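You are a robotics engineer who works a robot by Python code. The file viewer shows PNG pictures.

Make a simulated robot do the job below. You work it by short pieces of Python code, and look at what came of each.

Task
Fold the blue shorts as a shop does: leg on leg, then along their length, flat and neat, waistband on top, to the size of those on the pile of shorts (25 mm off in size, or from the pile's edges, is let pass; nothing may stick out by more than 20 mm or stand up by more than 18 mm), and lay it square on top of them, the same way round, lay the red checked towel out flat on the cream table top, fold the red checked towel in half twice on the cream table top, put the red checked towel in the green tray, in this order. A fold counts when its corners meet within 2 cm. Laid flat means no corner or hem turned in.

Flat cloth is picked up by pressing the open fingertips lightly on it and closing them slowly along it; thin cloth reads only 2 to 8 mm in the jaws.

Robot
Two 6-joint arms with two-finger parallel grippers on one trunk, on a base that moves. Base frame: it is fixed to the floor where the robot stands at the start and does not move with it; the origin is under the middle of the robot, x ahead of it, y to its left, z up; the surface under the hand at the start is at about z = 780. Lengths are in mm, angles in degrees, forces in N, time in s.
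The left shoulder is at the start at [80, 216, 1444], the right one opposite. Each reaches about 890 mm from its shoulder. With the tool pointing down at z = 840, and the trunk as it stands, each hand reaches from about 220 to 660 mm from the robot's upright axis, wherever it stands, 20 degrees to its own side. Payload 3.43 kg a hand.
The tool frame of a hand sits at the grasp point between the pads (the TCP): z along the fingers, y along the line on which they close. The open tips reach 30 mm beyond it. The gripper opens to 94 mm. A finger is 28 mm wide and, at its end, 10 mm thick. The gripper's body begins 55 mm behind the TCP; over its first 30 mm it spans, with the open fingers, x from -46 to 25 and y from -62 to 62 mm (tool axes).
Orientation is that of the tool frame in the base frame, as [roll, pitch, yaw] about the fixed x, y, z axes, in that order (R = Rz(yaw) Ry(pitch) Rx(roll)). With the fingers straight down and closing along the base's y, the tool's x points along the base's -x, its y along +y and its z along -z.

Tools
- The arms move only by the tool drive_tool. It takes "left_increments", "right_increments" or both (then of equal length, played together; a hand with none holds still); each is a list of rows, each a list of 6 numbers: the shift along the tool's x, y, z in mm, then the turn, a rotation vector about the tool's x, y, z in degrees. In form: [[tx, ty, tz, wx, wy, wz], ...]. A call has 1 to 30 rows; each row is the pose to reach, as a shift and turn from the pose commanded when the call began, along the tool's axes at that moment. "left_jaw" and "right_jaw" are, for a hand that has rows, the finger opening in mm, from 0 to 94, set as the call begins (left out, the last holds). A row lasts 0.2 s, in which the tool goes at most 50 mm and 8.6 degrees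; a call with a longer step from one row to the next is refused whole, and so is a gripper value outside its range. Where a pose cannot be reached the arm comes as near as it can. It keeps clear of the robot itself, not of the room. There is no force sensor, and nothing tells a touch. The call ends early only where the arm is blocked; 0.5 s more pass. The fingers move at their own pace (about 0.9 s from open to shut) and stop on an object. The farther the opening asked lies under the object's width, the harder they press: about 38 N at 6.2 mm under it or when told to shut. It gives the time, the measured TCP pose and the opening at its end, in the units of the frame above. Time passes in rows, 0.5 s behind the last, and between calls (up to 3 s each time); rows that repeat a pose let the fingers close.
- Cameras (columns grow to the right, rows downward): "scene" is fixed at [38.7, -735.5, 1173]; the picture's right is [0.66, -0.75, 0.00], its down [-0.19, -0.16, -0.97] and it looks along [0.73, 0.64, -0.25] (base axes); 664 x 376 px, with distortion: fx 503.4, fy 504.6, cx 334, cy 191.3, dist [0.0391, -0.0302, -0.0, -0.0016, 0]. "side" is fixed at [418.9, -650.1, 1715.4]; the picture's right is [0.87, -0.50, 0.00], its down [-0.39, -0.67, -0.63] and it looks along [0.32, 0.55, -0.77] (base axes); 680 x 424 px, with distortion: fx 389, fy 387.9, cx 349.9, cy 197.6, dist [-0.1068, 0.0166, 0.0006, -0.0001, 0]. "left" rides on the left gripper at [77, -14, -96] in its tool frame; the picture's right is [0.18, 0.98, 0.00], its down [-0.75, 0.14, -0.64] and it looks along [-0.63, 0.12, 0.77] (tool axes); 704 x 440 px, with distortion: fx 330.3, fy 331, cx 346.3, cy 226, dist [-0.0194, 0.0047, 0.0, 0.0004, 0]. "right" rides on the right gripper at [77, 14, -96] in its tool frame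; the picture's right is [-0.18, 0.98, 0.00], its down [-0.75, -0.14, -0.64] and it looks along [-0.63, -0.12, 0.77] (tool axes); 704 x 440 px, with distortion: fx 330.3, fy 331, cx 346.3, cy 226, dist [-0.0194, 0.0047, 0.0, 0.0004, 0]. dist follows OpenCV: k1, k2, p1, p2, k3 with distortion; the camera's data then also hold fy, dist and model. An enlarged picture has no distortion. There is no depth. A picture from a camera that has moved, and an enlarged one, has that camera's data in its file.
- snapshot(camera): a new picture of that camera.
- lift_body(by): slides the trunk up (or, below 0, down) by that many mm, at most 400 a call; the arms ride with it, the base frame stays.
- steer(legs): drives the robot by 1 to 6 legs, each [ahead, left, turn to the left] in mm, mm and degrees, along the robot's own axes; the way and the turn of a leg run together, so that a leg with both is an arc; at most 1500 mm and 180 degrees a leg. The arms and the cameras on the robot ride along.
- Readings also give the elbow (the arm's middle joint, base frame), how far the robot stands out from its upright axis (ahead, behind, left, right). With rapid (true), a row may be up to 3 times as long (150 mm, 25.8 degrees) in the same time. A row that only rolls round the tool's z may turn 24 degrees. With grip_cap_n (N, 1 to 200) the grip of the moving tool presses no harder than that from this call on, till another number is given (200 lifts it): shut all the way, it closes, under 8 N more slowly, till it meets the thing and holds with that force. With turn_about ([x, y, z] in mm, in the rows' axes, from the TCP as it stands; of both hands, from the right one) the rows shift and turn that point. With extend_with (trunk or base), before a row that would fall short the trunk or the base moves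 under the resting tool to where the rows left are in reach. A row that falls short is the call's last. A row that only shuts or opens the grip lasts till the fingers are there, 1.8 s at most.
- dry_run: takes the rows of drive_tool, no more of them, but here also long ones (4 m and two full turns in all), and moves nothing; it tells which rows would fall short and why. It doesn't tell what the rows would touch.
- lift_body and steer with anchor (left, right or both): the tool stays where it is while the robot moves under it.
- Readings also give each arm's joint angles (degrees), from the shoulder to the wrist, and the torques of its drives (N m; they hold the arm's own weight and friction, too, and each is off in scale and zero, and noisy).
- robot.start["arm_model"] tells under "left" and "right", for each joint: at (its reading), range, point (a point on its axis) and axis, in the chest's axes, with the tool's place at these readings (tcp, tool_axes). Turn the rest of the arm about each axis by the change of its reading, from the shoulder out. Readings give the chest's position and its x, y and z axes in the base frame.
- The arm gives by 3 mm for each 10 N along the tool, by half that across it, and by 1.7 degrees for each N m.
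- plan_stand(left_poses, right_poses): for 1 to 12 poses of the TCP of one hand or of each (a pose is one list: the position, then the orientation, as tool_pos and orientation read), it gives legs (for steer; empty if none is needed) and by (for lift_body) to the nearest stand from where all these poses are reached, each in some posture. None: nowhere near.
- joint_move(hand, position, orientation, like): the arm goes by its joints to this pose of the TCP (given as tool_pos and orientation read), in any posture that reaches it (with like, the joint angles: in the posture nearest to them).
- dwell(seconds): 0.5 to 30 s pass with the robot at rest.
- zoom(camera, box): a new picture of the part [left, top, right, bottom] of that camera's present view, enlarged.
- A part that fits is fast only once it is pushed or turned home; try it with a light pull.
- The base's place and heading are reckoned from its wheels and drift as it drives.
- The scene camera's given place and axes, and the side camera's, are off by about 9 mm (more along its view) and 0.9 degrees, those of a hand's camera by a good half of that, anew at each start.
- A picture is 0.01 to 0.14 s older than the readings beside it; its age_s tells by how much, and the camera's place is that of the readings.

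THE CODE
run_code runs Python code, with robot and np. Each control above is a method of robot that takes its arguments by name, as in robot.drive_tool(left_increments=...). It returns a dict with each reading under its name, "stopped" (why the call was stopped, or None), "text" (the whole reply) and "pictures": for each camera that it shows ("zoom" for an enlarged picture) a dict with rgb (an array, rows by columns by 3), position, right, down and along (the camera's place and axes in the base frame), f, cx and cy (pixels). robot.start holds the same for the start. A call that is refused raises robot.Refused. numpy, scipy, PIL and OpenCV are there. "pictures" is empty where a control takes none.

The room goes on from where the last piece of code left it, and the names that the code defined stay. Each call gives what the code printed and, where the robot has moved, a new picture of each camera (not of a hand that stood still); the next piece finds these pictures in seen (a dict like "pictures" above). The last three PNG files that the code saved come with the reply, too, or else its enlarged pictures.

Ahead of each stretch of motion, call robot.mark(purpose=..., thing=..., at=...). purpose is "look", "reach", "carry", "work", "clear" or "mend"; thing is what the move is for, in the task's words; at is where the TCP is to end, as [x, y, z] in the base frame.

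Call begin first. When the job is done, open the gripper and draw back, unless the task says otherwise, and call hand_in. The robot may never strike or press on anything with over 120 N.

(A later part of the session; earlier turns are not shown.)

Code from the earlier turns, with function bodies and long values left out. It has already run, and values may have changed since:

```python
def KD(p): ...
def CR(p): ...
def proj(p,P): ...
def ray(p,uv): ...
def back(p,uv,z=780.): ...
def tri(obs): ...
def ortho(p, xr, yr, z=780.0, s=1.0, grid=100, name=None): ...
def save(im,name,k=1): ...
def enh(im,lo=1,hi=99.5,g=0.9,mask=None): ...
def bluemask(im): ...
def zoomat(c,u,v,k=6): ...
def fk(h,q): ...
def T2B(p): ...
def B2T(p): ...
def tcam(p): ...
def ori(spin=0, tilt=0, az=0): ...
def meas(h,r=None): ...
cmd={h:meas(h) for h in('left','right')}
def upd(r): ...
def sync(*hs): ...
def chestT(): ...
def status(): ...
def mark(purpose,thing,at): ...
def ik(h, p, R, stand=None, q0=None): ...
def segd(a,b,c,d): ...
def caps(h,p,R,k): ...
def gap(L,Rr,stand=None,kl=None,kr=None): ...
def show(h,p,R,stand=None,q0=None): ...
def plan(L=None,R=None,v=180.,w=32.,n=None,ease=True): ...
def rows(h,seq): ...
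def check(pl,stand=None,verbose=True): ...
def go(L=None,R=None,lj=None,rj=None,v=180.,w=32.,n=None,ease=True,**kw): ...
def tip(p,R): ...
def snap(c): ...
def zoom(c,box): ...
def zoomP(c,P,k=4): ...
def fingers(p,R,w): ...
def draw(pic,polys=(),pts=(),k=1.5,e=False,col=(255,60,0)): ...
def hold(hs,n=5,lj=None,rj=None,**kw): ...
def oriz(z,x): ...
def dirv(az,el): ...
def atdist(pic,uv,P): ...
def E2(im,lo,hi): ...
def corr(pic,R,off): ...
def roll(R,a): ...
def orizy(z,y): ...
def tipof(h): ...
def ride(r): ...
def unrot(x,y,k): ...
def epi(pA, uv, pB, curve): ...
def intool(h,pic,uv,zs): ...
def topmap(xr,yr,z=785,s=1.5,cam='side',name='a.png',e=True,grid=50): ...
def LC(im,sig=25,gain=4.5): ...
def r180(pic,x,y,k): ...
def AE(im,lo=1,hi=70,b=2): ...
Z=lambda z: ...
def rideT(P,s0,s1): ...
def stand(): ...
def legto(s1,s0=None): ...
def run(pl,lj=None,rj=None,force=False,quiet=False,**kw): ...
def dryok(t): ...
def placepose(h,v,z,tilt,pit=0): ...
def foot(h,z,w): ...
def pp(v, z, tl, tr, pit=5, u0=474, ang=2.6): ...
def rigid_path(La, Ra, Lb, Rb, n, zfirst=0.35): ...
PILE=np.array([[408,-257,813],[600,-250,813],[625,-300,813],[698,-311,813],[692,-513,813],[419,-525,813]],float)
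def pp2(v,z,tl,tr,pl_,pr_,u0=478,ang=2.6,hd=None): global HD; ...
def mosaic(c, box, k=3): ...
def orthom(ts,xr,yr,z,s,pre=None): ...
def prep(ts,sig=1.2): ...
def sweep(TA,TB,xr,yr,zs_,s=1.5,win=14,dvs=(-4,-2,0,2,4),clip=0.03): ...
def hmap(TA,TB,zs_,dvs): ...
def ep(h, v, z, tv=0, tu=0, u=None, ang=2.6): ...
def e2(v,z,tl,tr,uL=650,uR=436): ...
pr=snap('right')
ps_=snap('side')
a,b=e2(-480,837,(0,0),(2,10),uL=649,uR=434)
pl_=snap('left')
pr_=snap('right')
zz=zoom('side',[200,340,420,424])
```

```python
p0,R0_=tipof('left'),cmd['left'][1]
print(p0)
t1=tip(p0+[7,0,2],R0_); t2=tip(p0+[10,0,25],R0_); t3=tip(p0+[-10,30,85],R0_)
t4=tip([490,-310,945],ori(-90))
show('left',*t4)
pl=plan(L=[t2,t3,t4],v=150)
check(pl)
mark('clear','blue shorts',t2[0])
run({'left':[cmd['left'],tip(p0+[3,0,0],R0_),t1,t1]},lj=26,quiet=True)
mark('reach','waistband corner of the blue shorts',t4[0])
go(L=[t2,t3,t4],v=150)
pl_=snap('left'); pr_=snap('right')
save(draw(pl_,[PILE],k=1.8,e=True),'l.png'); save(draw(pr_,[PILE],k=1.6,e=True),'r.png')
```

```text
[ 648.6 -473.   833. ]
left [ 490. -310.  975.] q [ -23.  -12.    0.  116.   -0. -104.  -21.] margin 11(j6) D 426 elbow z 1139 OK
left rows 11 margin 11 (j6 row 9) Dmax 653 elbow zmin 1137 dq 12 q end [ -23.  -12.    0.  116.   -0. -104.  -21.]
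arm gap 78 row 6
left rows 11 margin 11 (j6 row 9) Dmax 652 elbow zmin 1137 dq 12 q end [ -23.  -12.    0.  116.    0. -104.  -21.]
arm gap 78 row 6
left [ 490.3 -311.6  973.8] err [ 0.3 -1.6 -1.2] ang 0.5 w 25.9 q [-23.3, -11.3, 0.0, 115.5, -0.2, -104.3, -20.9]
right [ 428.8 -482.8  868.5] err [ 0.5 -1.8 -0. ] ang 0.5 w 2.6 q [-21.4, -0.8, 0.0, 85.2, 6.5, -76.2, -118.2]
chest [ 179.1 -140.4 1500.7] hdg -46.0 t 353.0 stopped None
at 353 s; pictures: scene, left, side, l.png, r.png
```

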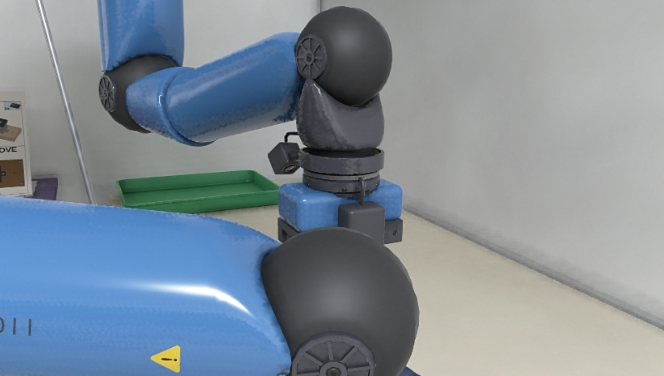

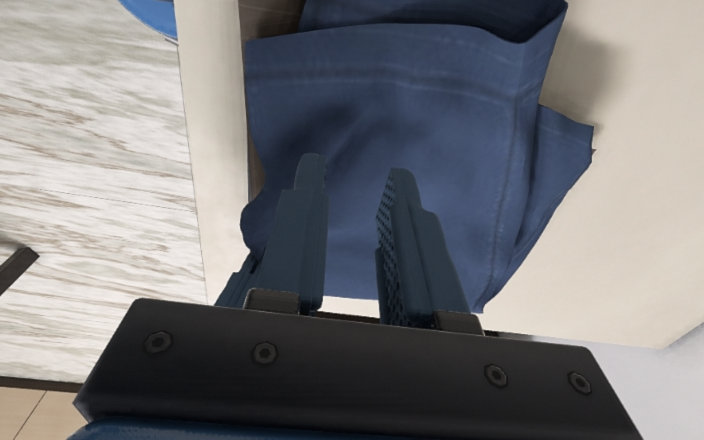

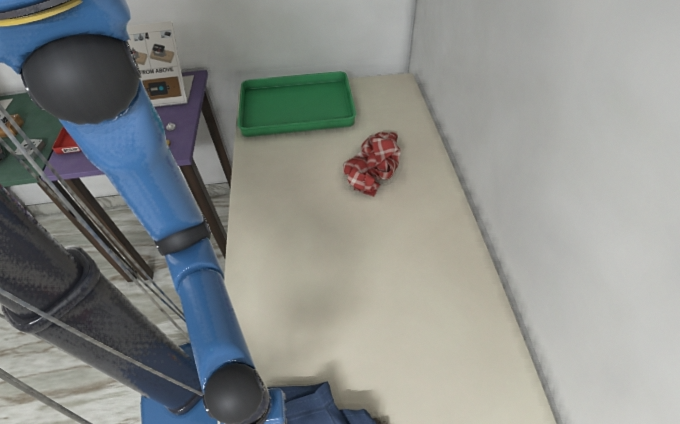

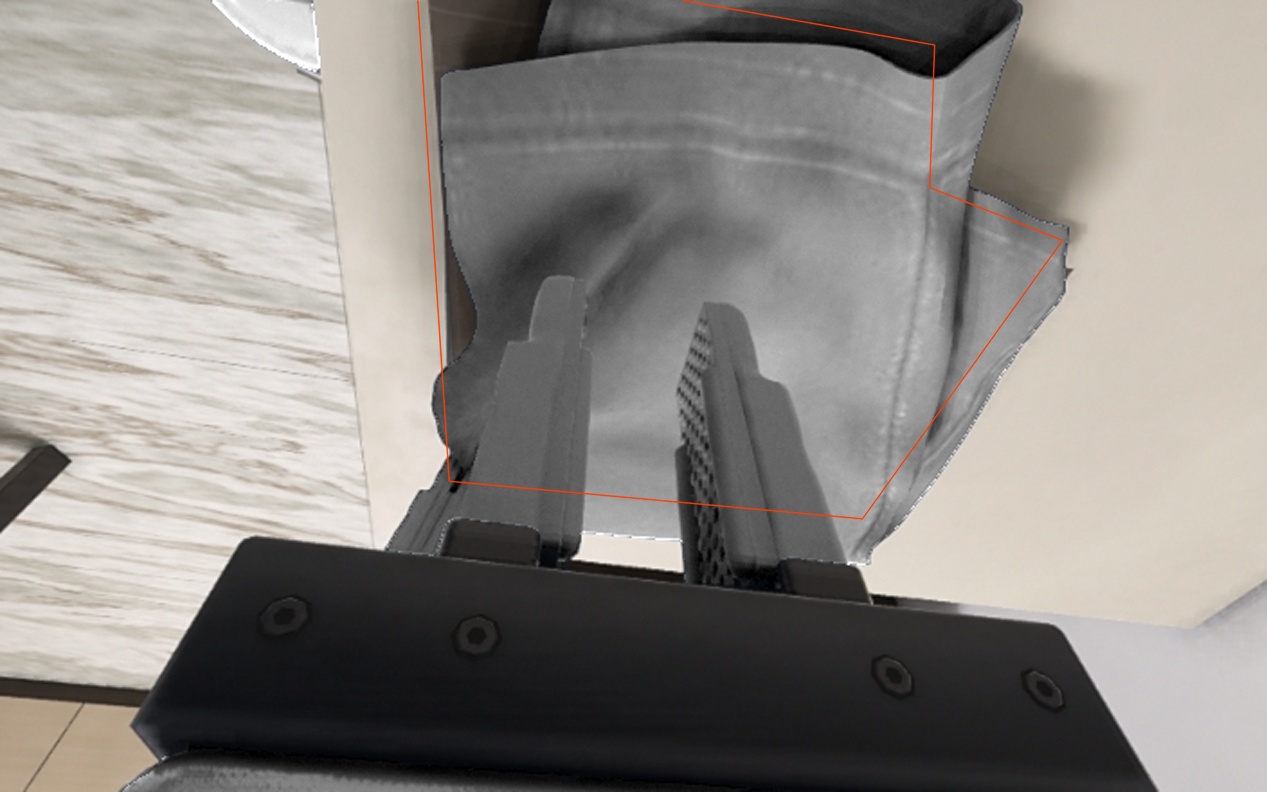

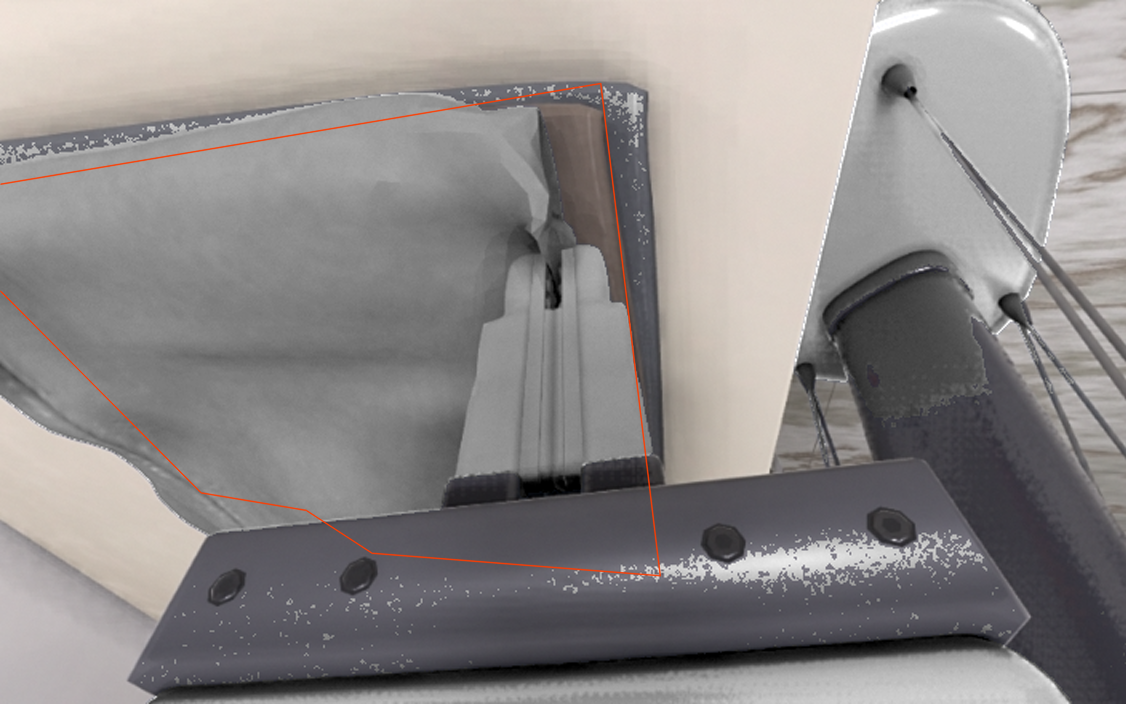

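```python
z1=zoom('left',[200,0,434,146]); save(enh(z1['rgb']),'a.png',1.6)
z2=zoom('left',[400,0,634,146]); save(enh(z2['rgb']),'b.png',1.6)
z3=zoom('side',[230,360,400,424]); save(enh(z3['rgb']),'c.png',2)
for nm,uv in (('top near corner',(245,41)),('top mid',(400,23)),('under near',(299,30)),('under top',(306,0)),('far corner',(567,3))):
    print(nm,[back(pl_,uv,z).round() for z in (820,835,850,865)])
print(PILE)
```

```text
top near corner [array([ 419., -292.,  820.]), array([ 422., -289.,  835.]), array([ 426., -285.,  850.]), array([ 429., -282.,  865.])]
top mid [array([ 519., -263.,  820.]), array([ 517., -262.,  835.]), array([ 514., -260.,  850.]), array([ 512., -258.,  865.])]
under near [array([ 454., -279.,  820.]), array([ 455., -277.,  835.]), array([ 457., -274.,  850.]), array([ 458., -271.,  865.])]
under top [array([ 457., -262.,  820.]), array([ 458., -260.,  835.]), array([ 459., -259.,  850.]), array([ 461., -257.,  865.])]
far corner [array([ 621., -233.,  820.]), array([ 613., -233.,  835.]), array([ 604., -233.,  850.]), array([ 595., -233.,  865.])]
[[ 408. -257.  813.]
 [ 600. -250.  813.]
 [ 625. -300.  813.]
 [ 698. -311.  813.]
 [ 692. -513.  813.]
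 [ 419. -525.  813.]]
at 353 s; pictures: a.png, b.png, c.png
```

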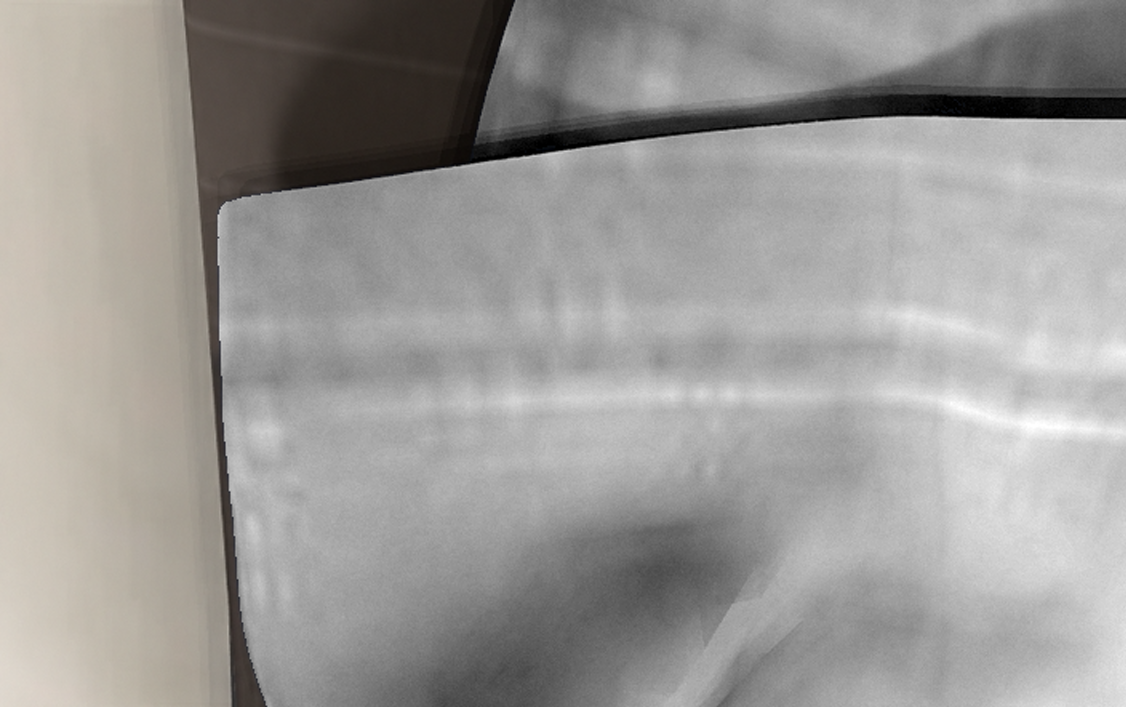

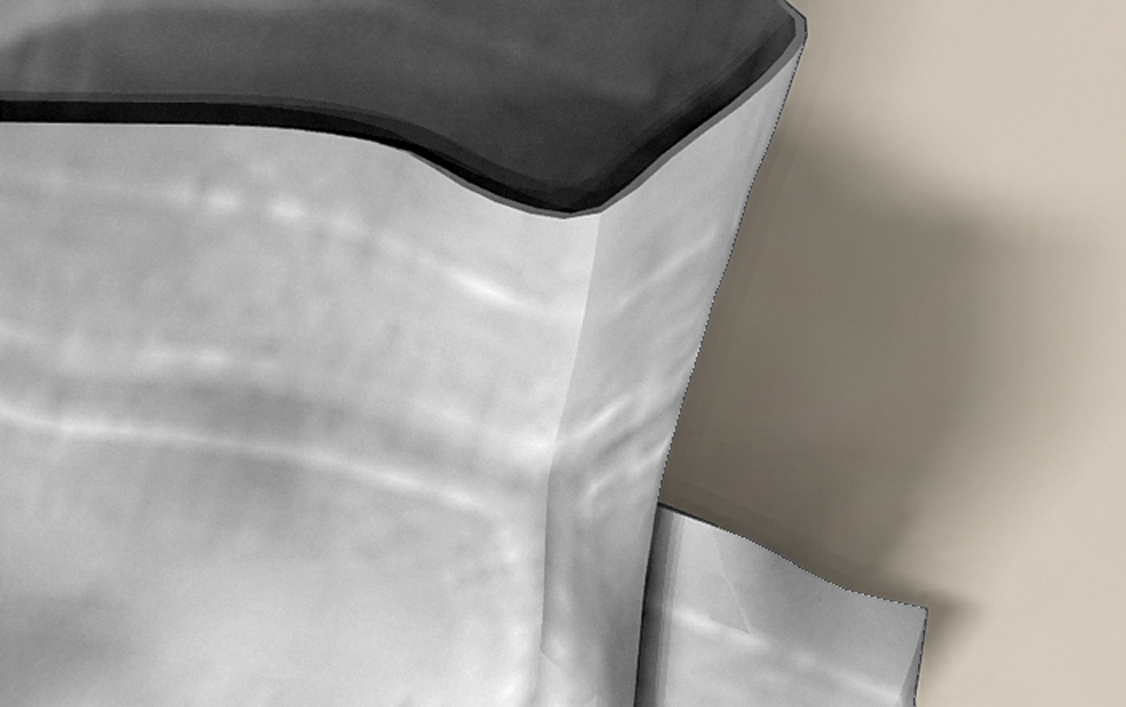

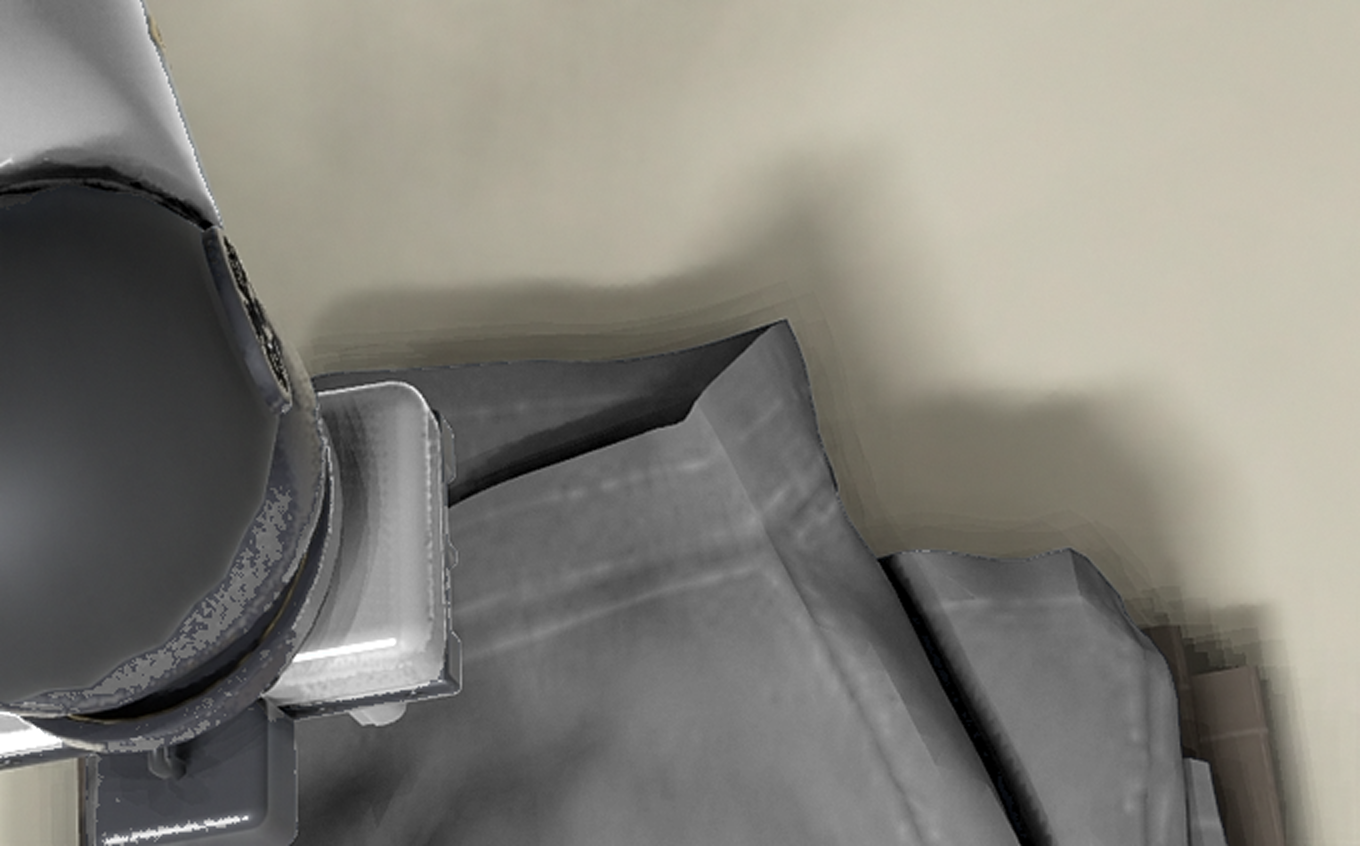

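```python
z1=zoom('left',[190,20,450,300]); save(enh(z1['rgb']),'a.png',2)
ps_=snap('side')
for nm,uv in (('front band a',(320,375)),('front band b',(640,355)),('far corner',(787,320)),('seam',(690,420)),('hem in',(890,555)),('hem out',(1075,550)),('hem edge',(1165,660)),('pile',(1255,668))):
    uvz=(np.array(uv)+.5)/2-.5
    print(nm,[back(z3,uvz,z).round() for z in (813,835,850)])
print('far',tri([(z3,(787/2,320/2)),(z2,(800/1.6,15/1.6))]))
print('seam',tri([(z3,(690/2,420/2)),(z2,(598/1.6,212/1.6))]))
print('hem',tri([(z3,(1075/2,550/2)),(z2,(925/1.6,608/1.6))]))
```

```text
front band a [array([ 484., -221.,  813.]), array([ 487., -226.,  835.]), array([ 490., -230.,  850.])]
front band b [array([ 572., -228.,  813.]), array([ 574., -234.,  835.]), array([ 575., -237.,  850.])]
far corner [array([ 614., -225.,  813.]), array([ 614., -230.,  835.]), array([ 614., -234.,  850.])]
seam [array([ 585., -247.,  813.]), array([ 586., -251.,  835.]), array([ 587., -255.,  850.])]
hem in [array([ 635., -287.,  813.]), array([ 635., -291.,  835.]), array([ 635., -293.,  850.])]
hem out [array([ 684., -293.,  813.]), array([ 683., -297.,  835.]), array([ 682., -299.,  850.])]
hem edge [array([ 704., -321.,  813.]), array([ 702., -324.,  835.]), array([ 701., -326.,  850.])]
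pile [array([ 727., -327.,  813.]), array([ 724., -329.,  835.]), array([ 723., -331.,  850.])]
far (array([ 613.8, -231.4,  833.3]), [1.3, 1.3])
seam (array([ 587.3, -255.8,  856.5]), [0.6, 0.6])
hem (array([ 682.3, -298.1,  832.2]), [2.2, 2.2])
at 353 s; pictures: a.png
```

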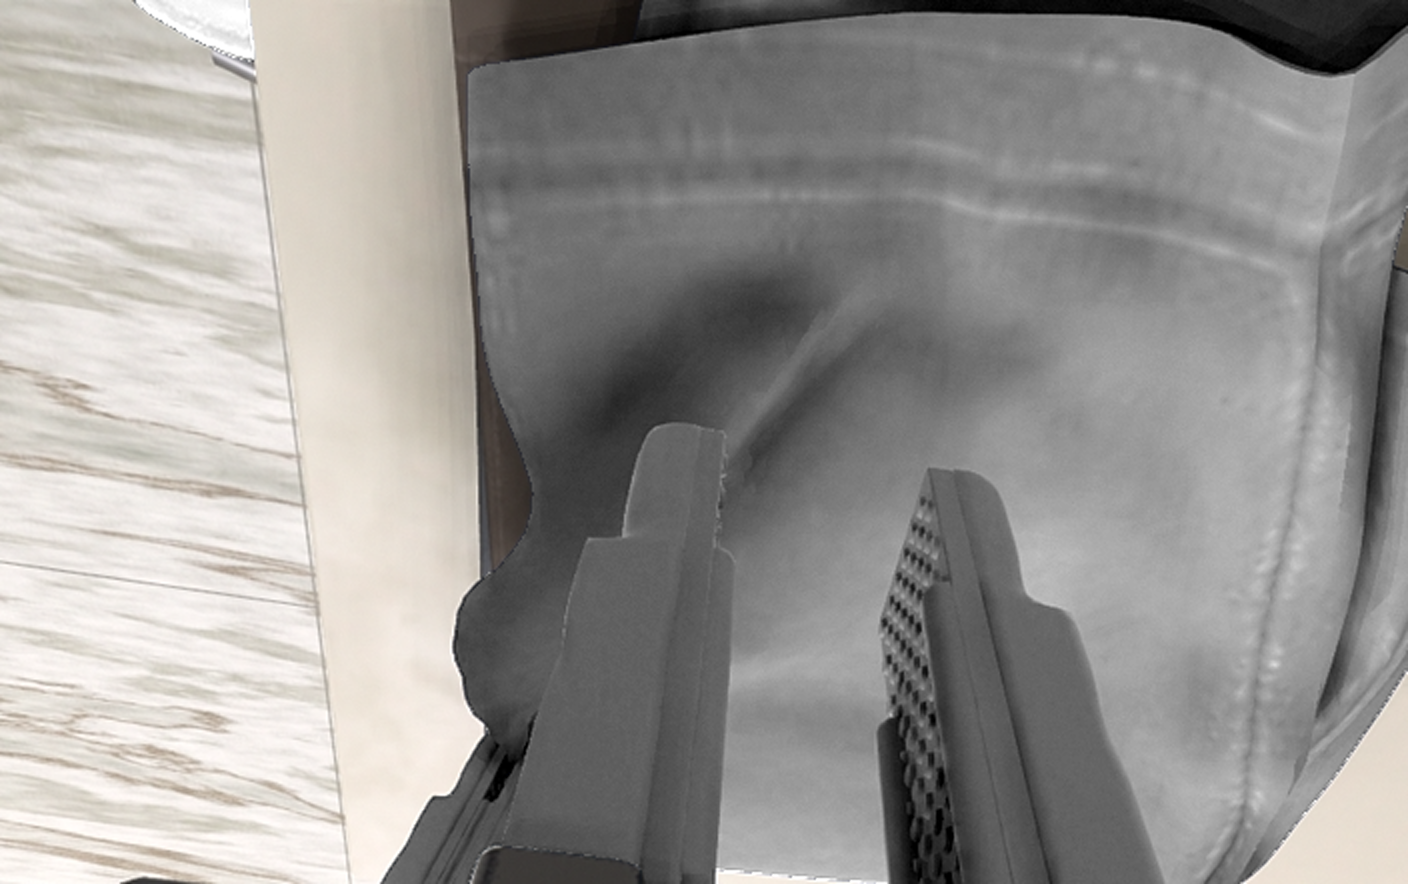

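```python
zA=snap('left')
t=tip([455,-250,885],ori(-90))
mark('reach','waistband of the blue shorts',t[0])
go(L=[t],lj=40,v=120)
pl_=snap('left')
save(draw(pl_,[PILE],k=1.8,e=True),'l.png')
z1=zoom('left',[230,30,500,200]); save(enh(z1['rgb']),'a.png',2)
```

```text
left rows 5 margin 13 (j6 row 0) Dmax 436 elbow zmin 1140 dq 4 q end [-26. -23.   0. 114.  -0. -91. -18.]
arm gap 100 row 0
left [ 456.8 -249.9  915.3] err [1.8 0.1 0.3] ang 0.4 w 40.0 q [-26.2, -22.6, 0.0, 113.6, -0.2, -91.2, -18.0]
right [ 428.7 -482.8  868.6] err [ 0.4 -1.7  0.1] ang 0.5 w 2.6 q [-21.4, -0.8, 0.0, 85.2, 6.5, -76.2, -118.2]
chest [ 179.1 -140.3 1500.7] hdg -46.0 t 354.3 stopped None
at 354 s; pictures: scene, left, side, l.png, a.png
```

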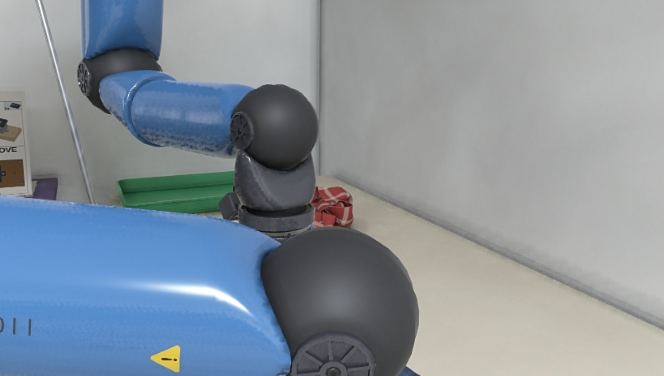

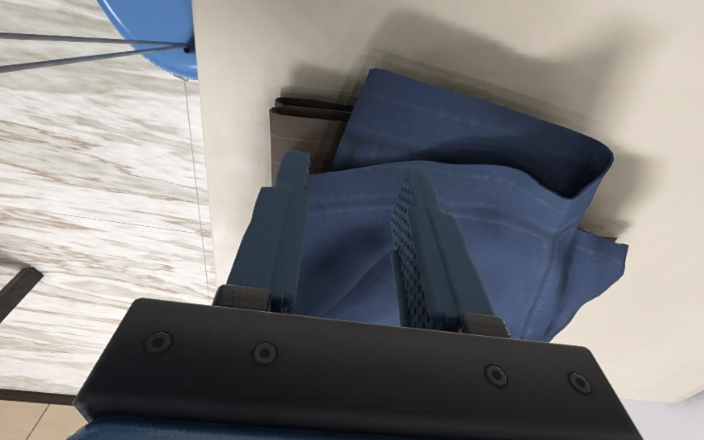

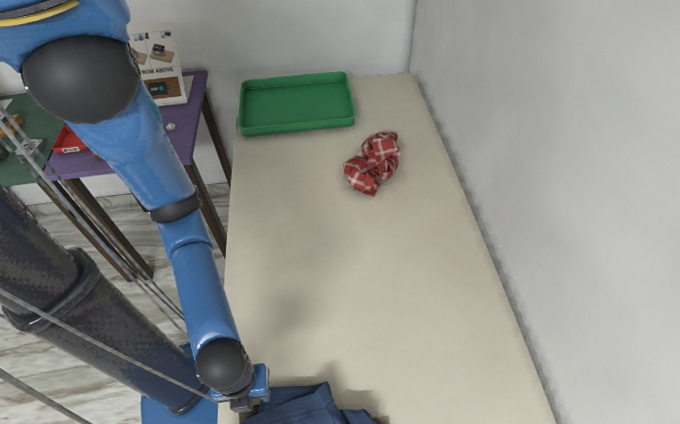

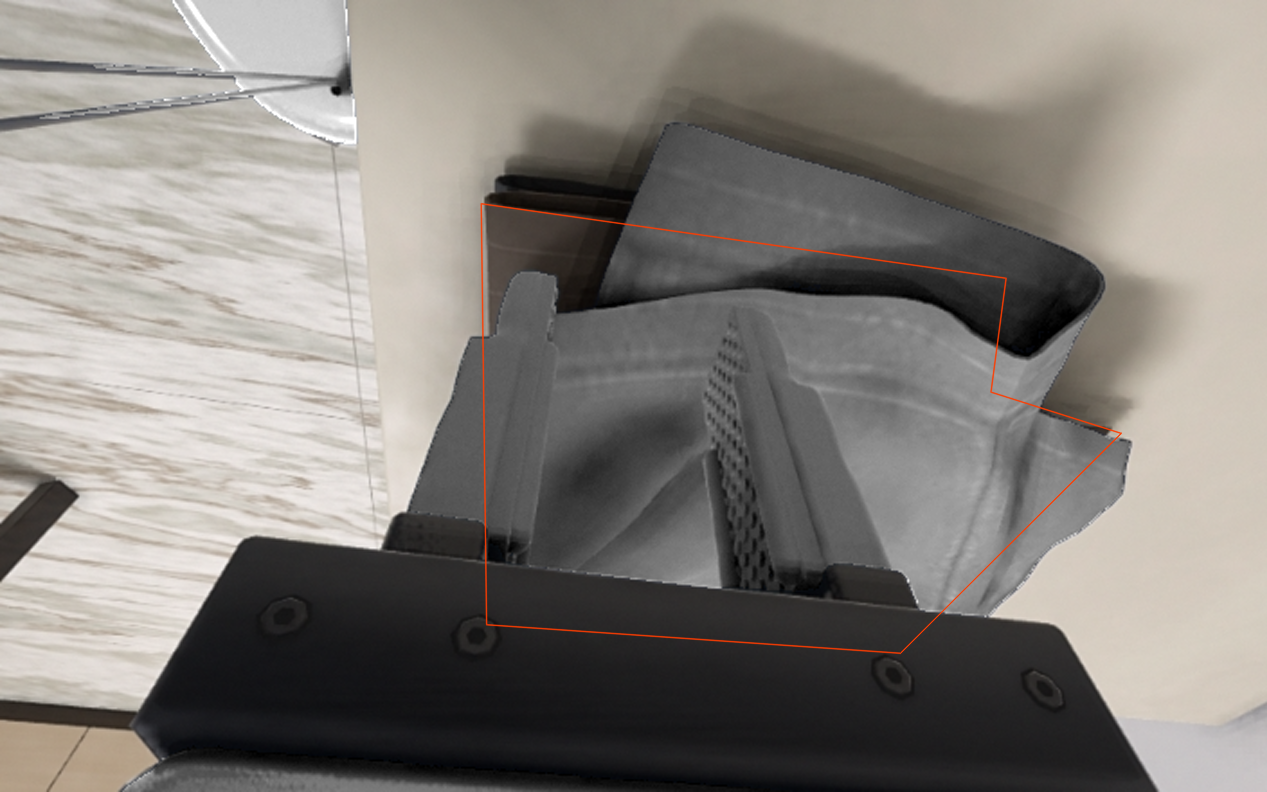

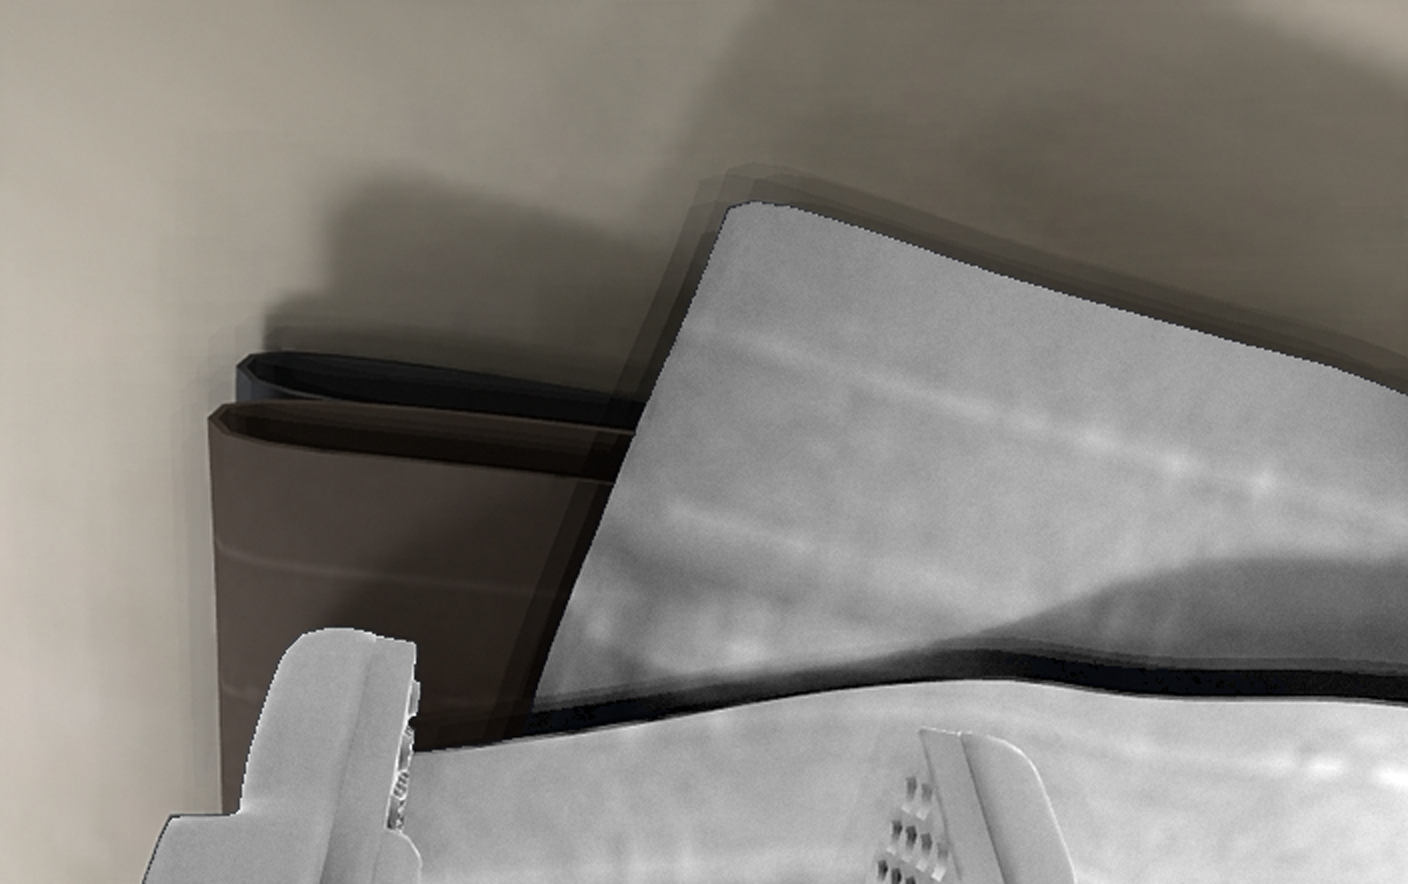

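```python
z3=zoom('side',[225,360,375,424]); save(enh(z3['rgb']),'c.png',2)
zB=pl_
for nm,uv in (('corner',(373,69)),('edge at top band',(334,168)),('pile corner',(270,110))):
    print(nm,[back(pl_,uv,z).round() for z in (813,825,835,850,865)])
print('far',tri([(zA,(567,3)),(zB,(613,152))]))
print('seam',tri([(zA,(524,43)),(zB,(573,198))]))
```

```text
corner [array([ 466., -221.,  813.]), array([ 464., -218.,  825.]), array([ 463., -216.,  835.]), array([ 461., -212.,  850.]), array([ 460., -209.,  865.])]
edge at top band [array([ 454., -288.,  813.]), array([ 454., -281.,  825.]), array([ 453., -275.,  835.]), array([ 452., -266.,  850.]), array([ 451., -258.,  865.])]
pile corner [array([ 410., -255.,  813.]), array([ 412., -250.,  825.]), array([ 413., -246.,  835.]), array([ 416., -240.,  850.]), array([ 418., -234.,  865.])]
far (array([ 610.3, -233. ,  838.8]), [0.1, 0.1])
seam (array([ 584.9, -254.7,  861.4]), [0.4, 0.4])
at 354 s; pictures: c.png
```

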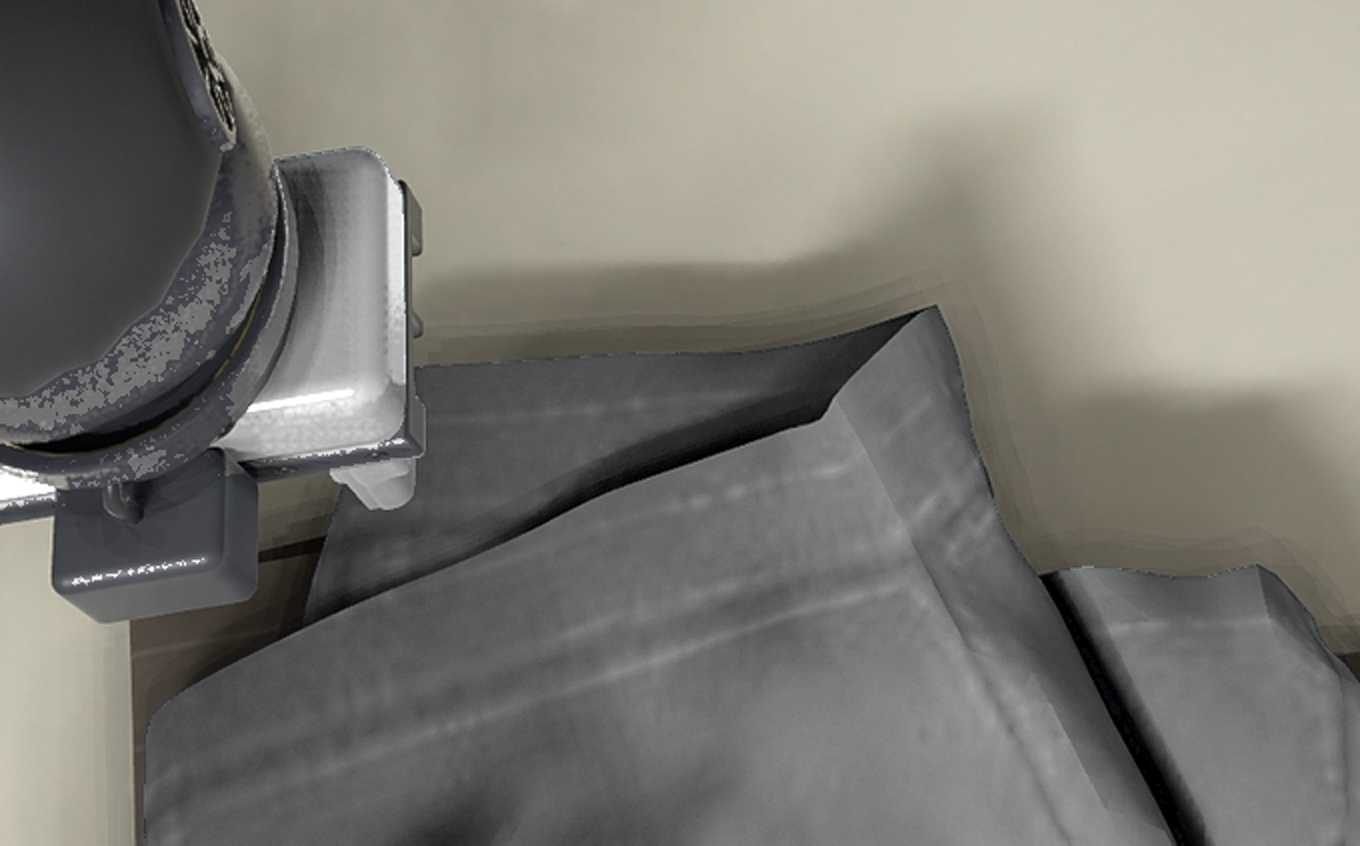

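```python
p0,Rr=tipof('right'),cmd['right'][1]
r1=tip(p0+[-3,0,1],Rr); r2=tip(p0+[-6,0,25],Rr); r3=tip([450,-490,925],ori(92))
l0=cmd['left']; l1=tip([440,-275,887],ori(-90)); l2=tip([425,-300,882],ori(-90)); l3=tip([425,-302,866],ori(-90))
mark('mend','waistband of the blue shorts',l3[0])
run({'right':[cmd['right'],r1,r1]},rj=22,quiet=True)
go(L=[l1,l2,l3],R=[r2,tip(p0+[0,-3,55],Rr),r3],lj=33,v=110)
pl_=snap('left'); pr_=snap('right')
Lp=tip([425,-302,822],ori(-90))
save(draw(pl_,fingers(*Lp,33),k=1.8,e=True),'l.png'); save(draw(pr_,[PILE],k=1.6,e=True),'r.png')
```

```text
left rows 6 margin 23 (j6 row 2) Dmax 475 elbow zmin 1142 dq 4 q end [-36. -15.   0. 105.   0. -89.  -8.]
right rows 6 margin 16 (j6 row 5) Dmax 540 elbow zmin 1137 dq 6 q end [ -25.    7.    0.   93.    0.  -99. -113.]
arm gap 71 row 5
left [ 427.9 -303.7  896.1] err [ 2.9 -1.7  0.1] ang 0.5 w 33.1 q [-36.0, -15.1, 0.0, 104.6, -0.2, -89.7, -8.1]
right [ 449.1 -492.7  953.2] err [-0.9 -2.7 -1.8] ang 0.2 w 22.5 q [-24.7, 6.5, 0.0, 92.7, -0.1, -99.4, -113.3]
chest [ 179.2 -141.  1500.7] hdg -46.0 t 357.2 stopped None
at 357 s; pictures: scene, right, left, side, l.png, r.png
```

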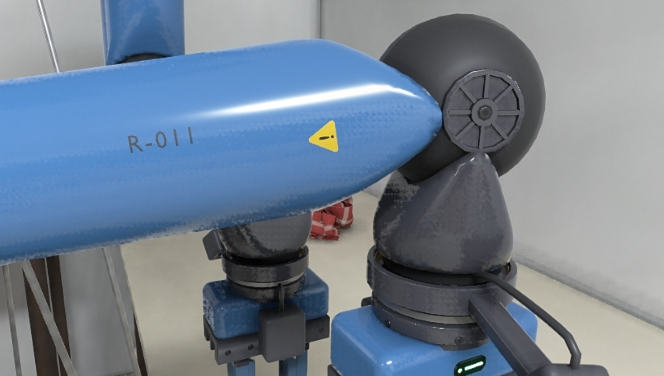

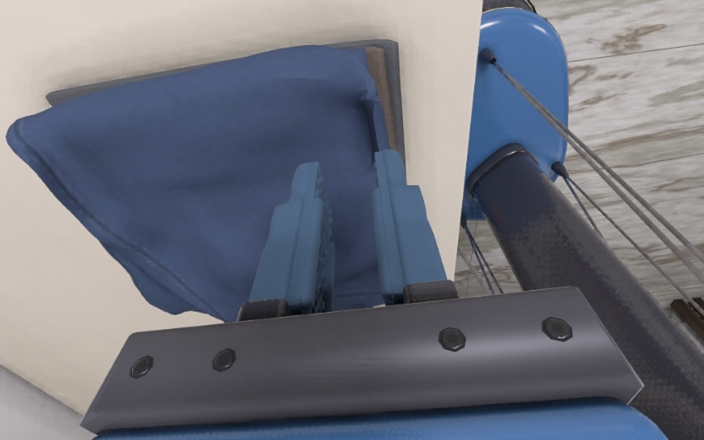

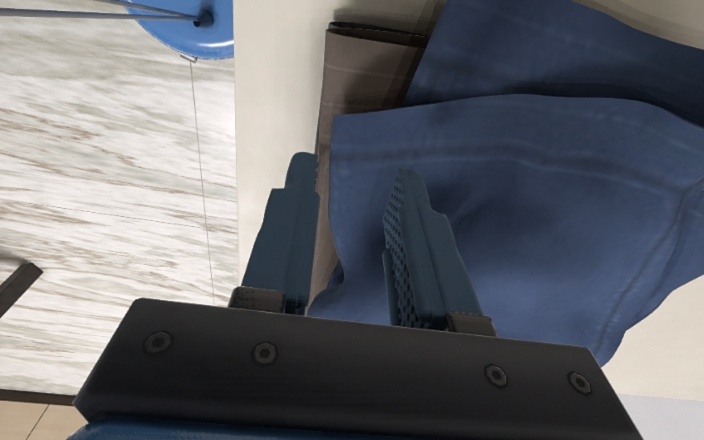

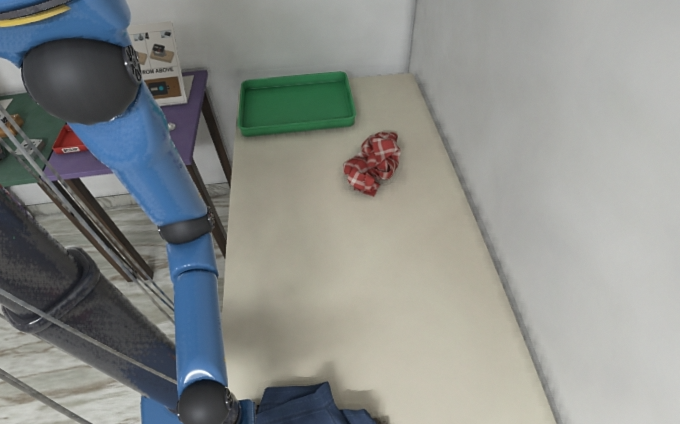

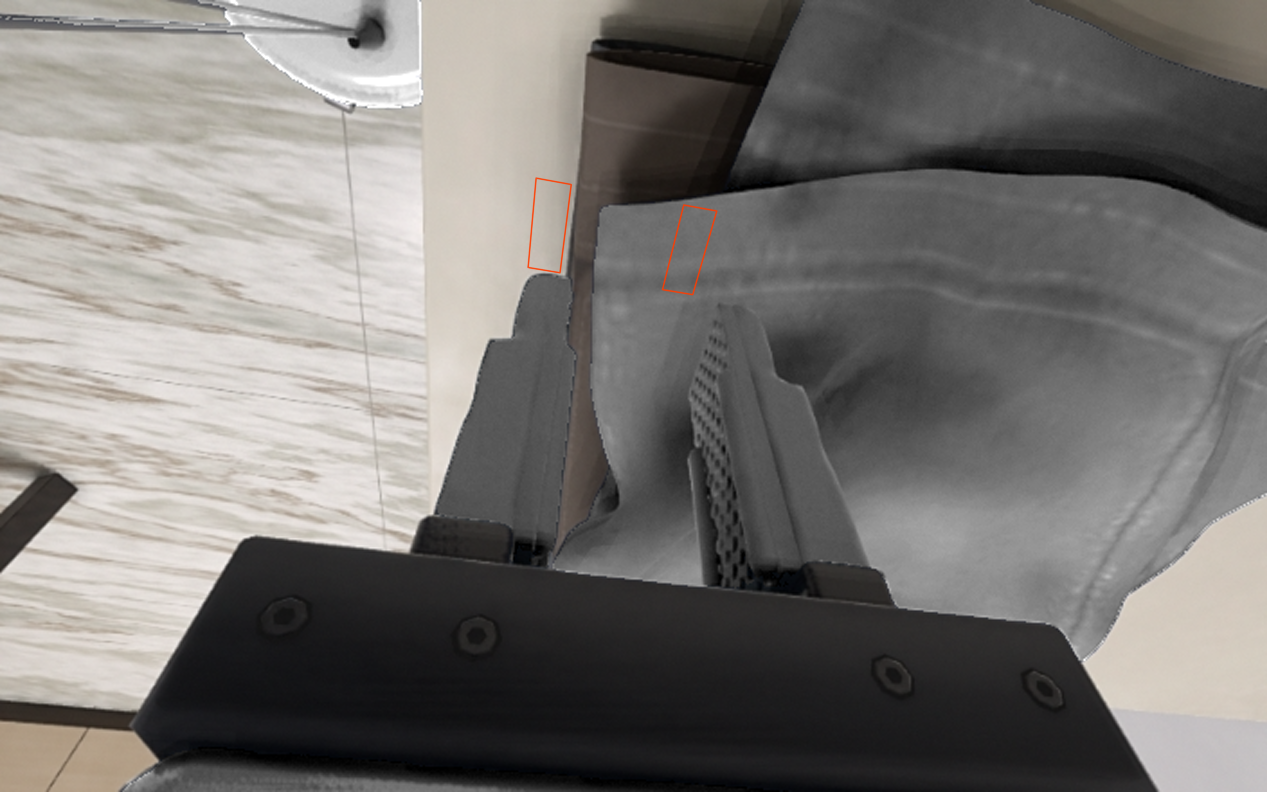

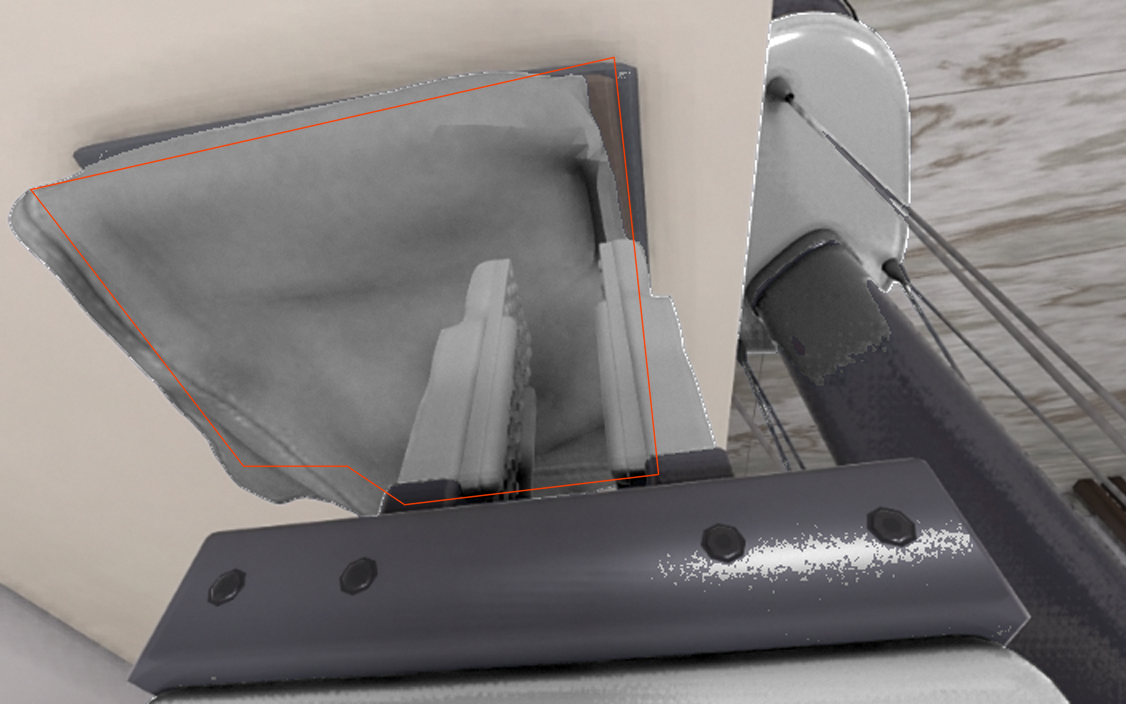

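```python
c_,e_=tri([(zA,(245,41)),(pl_,(334,115))]);print(c_,e_)
vv=c_[1]-17
g=tip([423,vv,821],ori(-90))
mark('mend','waistband of the blue shorts',g[0])
go(L=[g],v=70,quiet=True)
hold(['left'],n=3,lj=0)
status()
pl_=snap('left'); save(draw(pl_,[PILE],k=1.8,e=True),'l.png')
```

```text
[ 418.6 -292.6  821.6] [0.8, 0.8]
left [ 423.7 -309.6  852.4] err [ 0.7 -0.   1.4] ang 0.5 w 3.0 q [-36.9, -12.8, 0.0, 94.6, -0.3, -82.0, -7.2]
right [ 449.1 -492.2  953.2] err [-0.9 -2.2 -1.8] ang 0.1 w 22.5 q [-24.7, 6.4, 0.0, 92.7, 0.0, -99.3, -113.3]
chest [ 179.2 -140.5 1500.7] hdg -46.0 t 359.9 stopped None
at 360 s; pictures: scene, left, side, l.png
```

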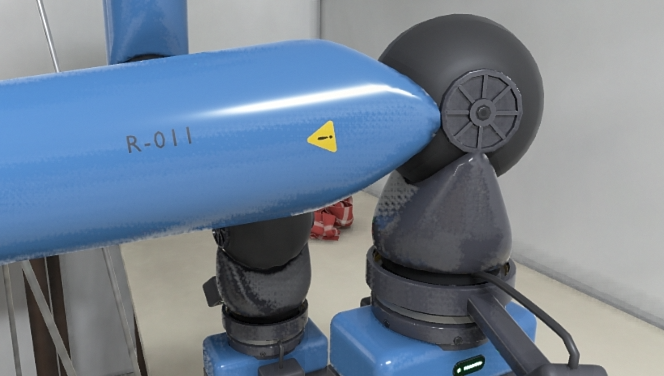

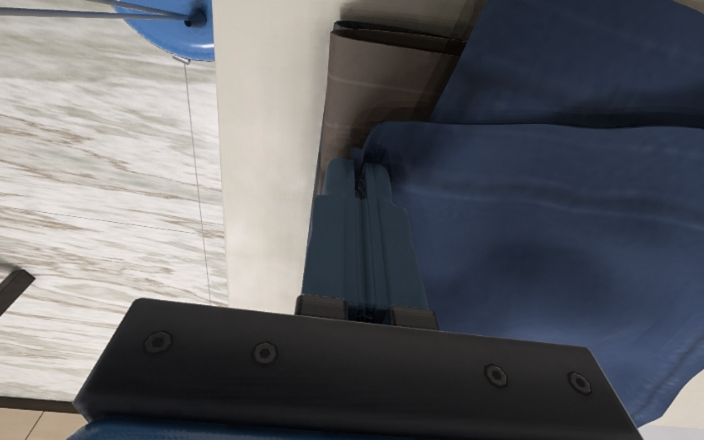

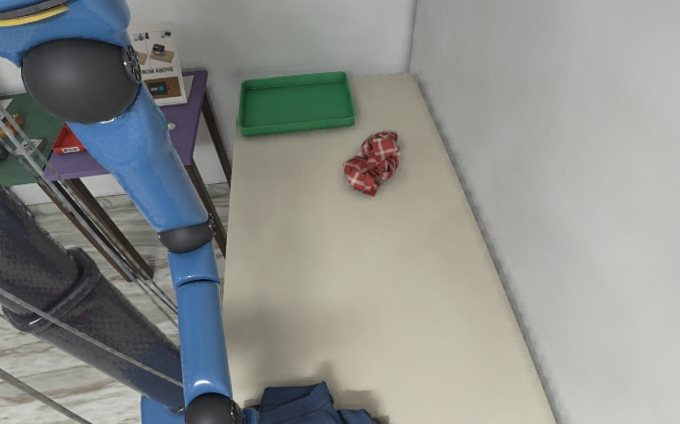

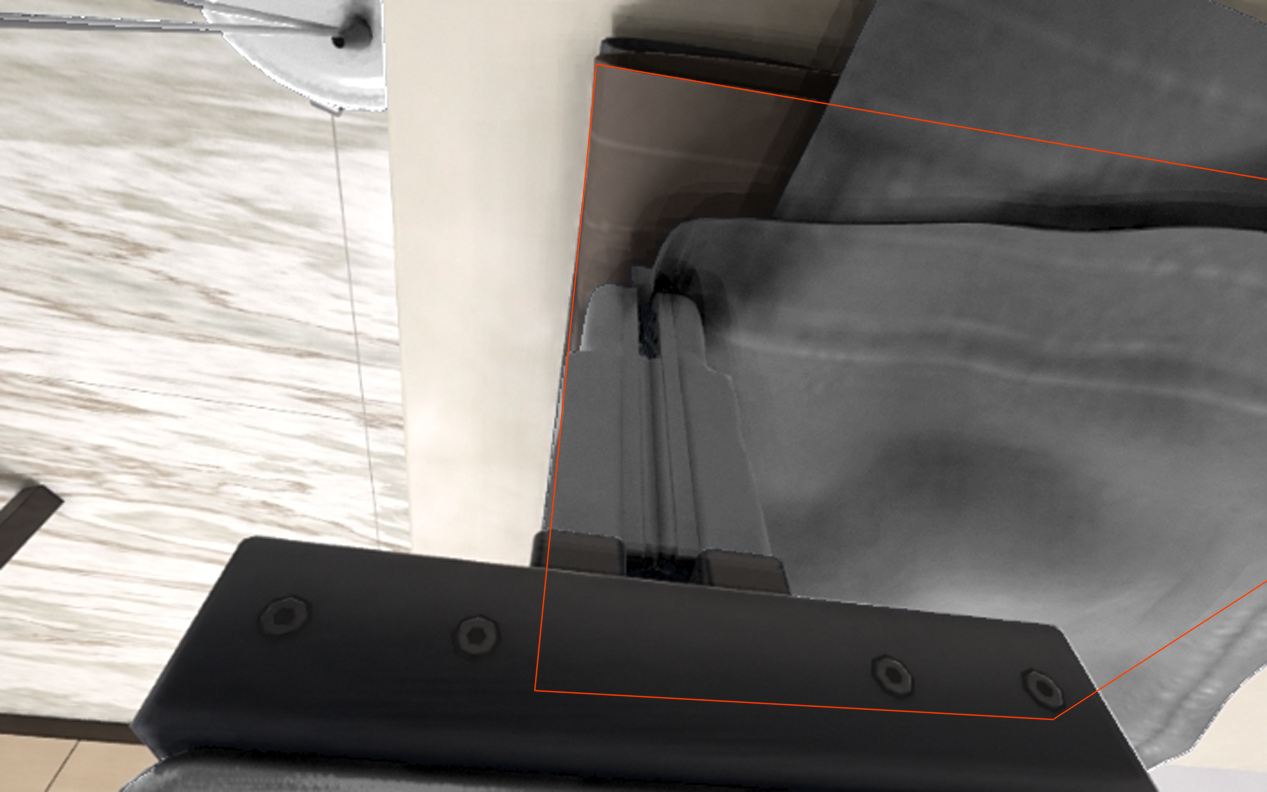

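```python
g1=tip([425,-298,838],ori(-90)); g2=tip([432,-268,840],ori(-90))
mark('mend','waistband of the blue shorts',g2[0])
go(L=[g1,g2],v=60)
pl_=snap('left'); pr_=snap('right')
save(draw(pl_,[PILE],k=1.8,e=True),'l.png'); save(draw(pr_,[PILE],k=1.6,e=True),'r.png')
z3=zoom('side',[225,360,375,424]); save(enh(z3['rgb']),'c.png',1.6)
```

```text
left rows 6 margin 31 (j6 row 2) Dmax 510 elbow zmin 1140 dq 3 q end [-33. -20.   0. 103.  -0. -84. -11.]
arm gap 82 row 0
left [ 433.1 -267.9  869.9] err [ 1.1  0.1 -0.1] ang 0.4 w 3.0 q [-33.2, -19.5, 0.0, 103.2, -0.2, -83.9, -11.0]
right [ 449.1 -492.3  953.2] err [-0.9 -2.3 -1.8] ang 0.1 w 22.5 q [-24.7, 6.4, 0.0, 92.7, 0.0, -99.4, -113.3]
chest [ 179.2 -140.5 1500.7] hdg -46.0 t 361.5 stopped None
at 362 s; pictures: scene, left, side, l.png, r.png, c.png
```

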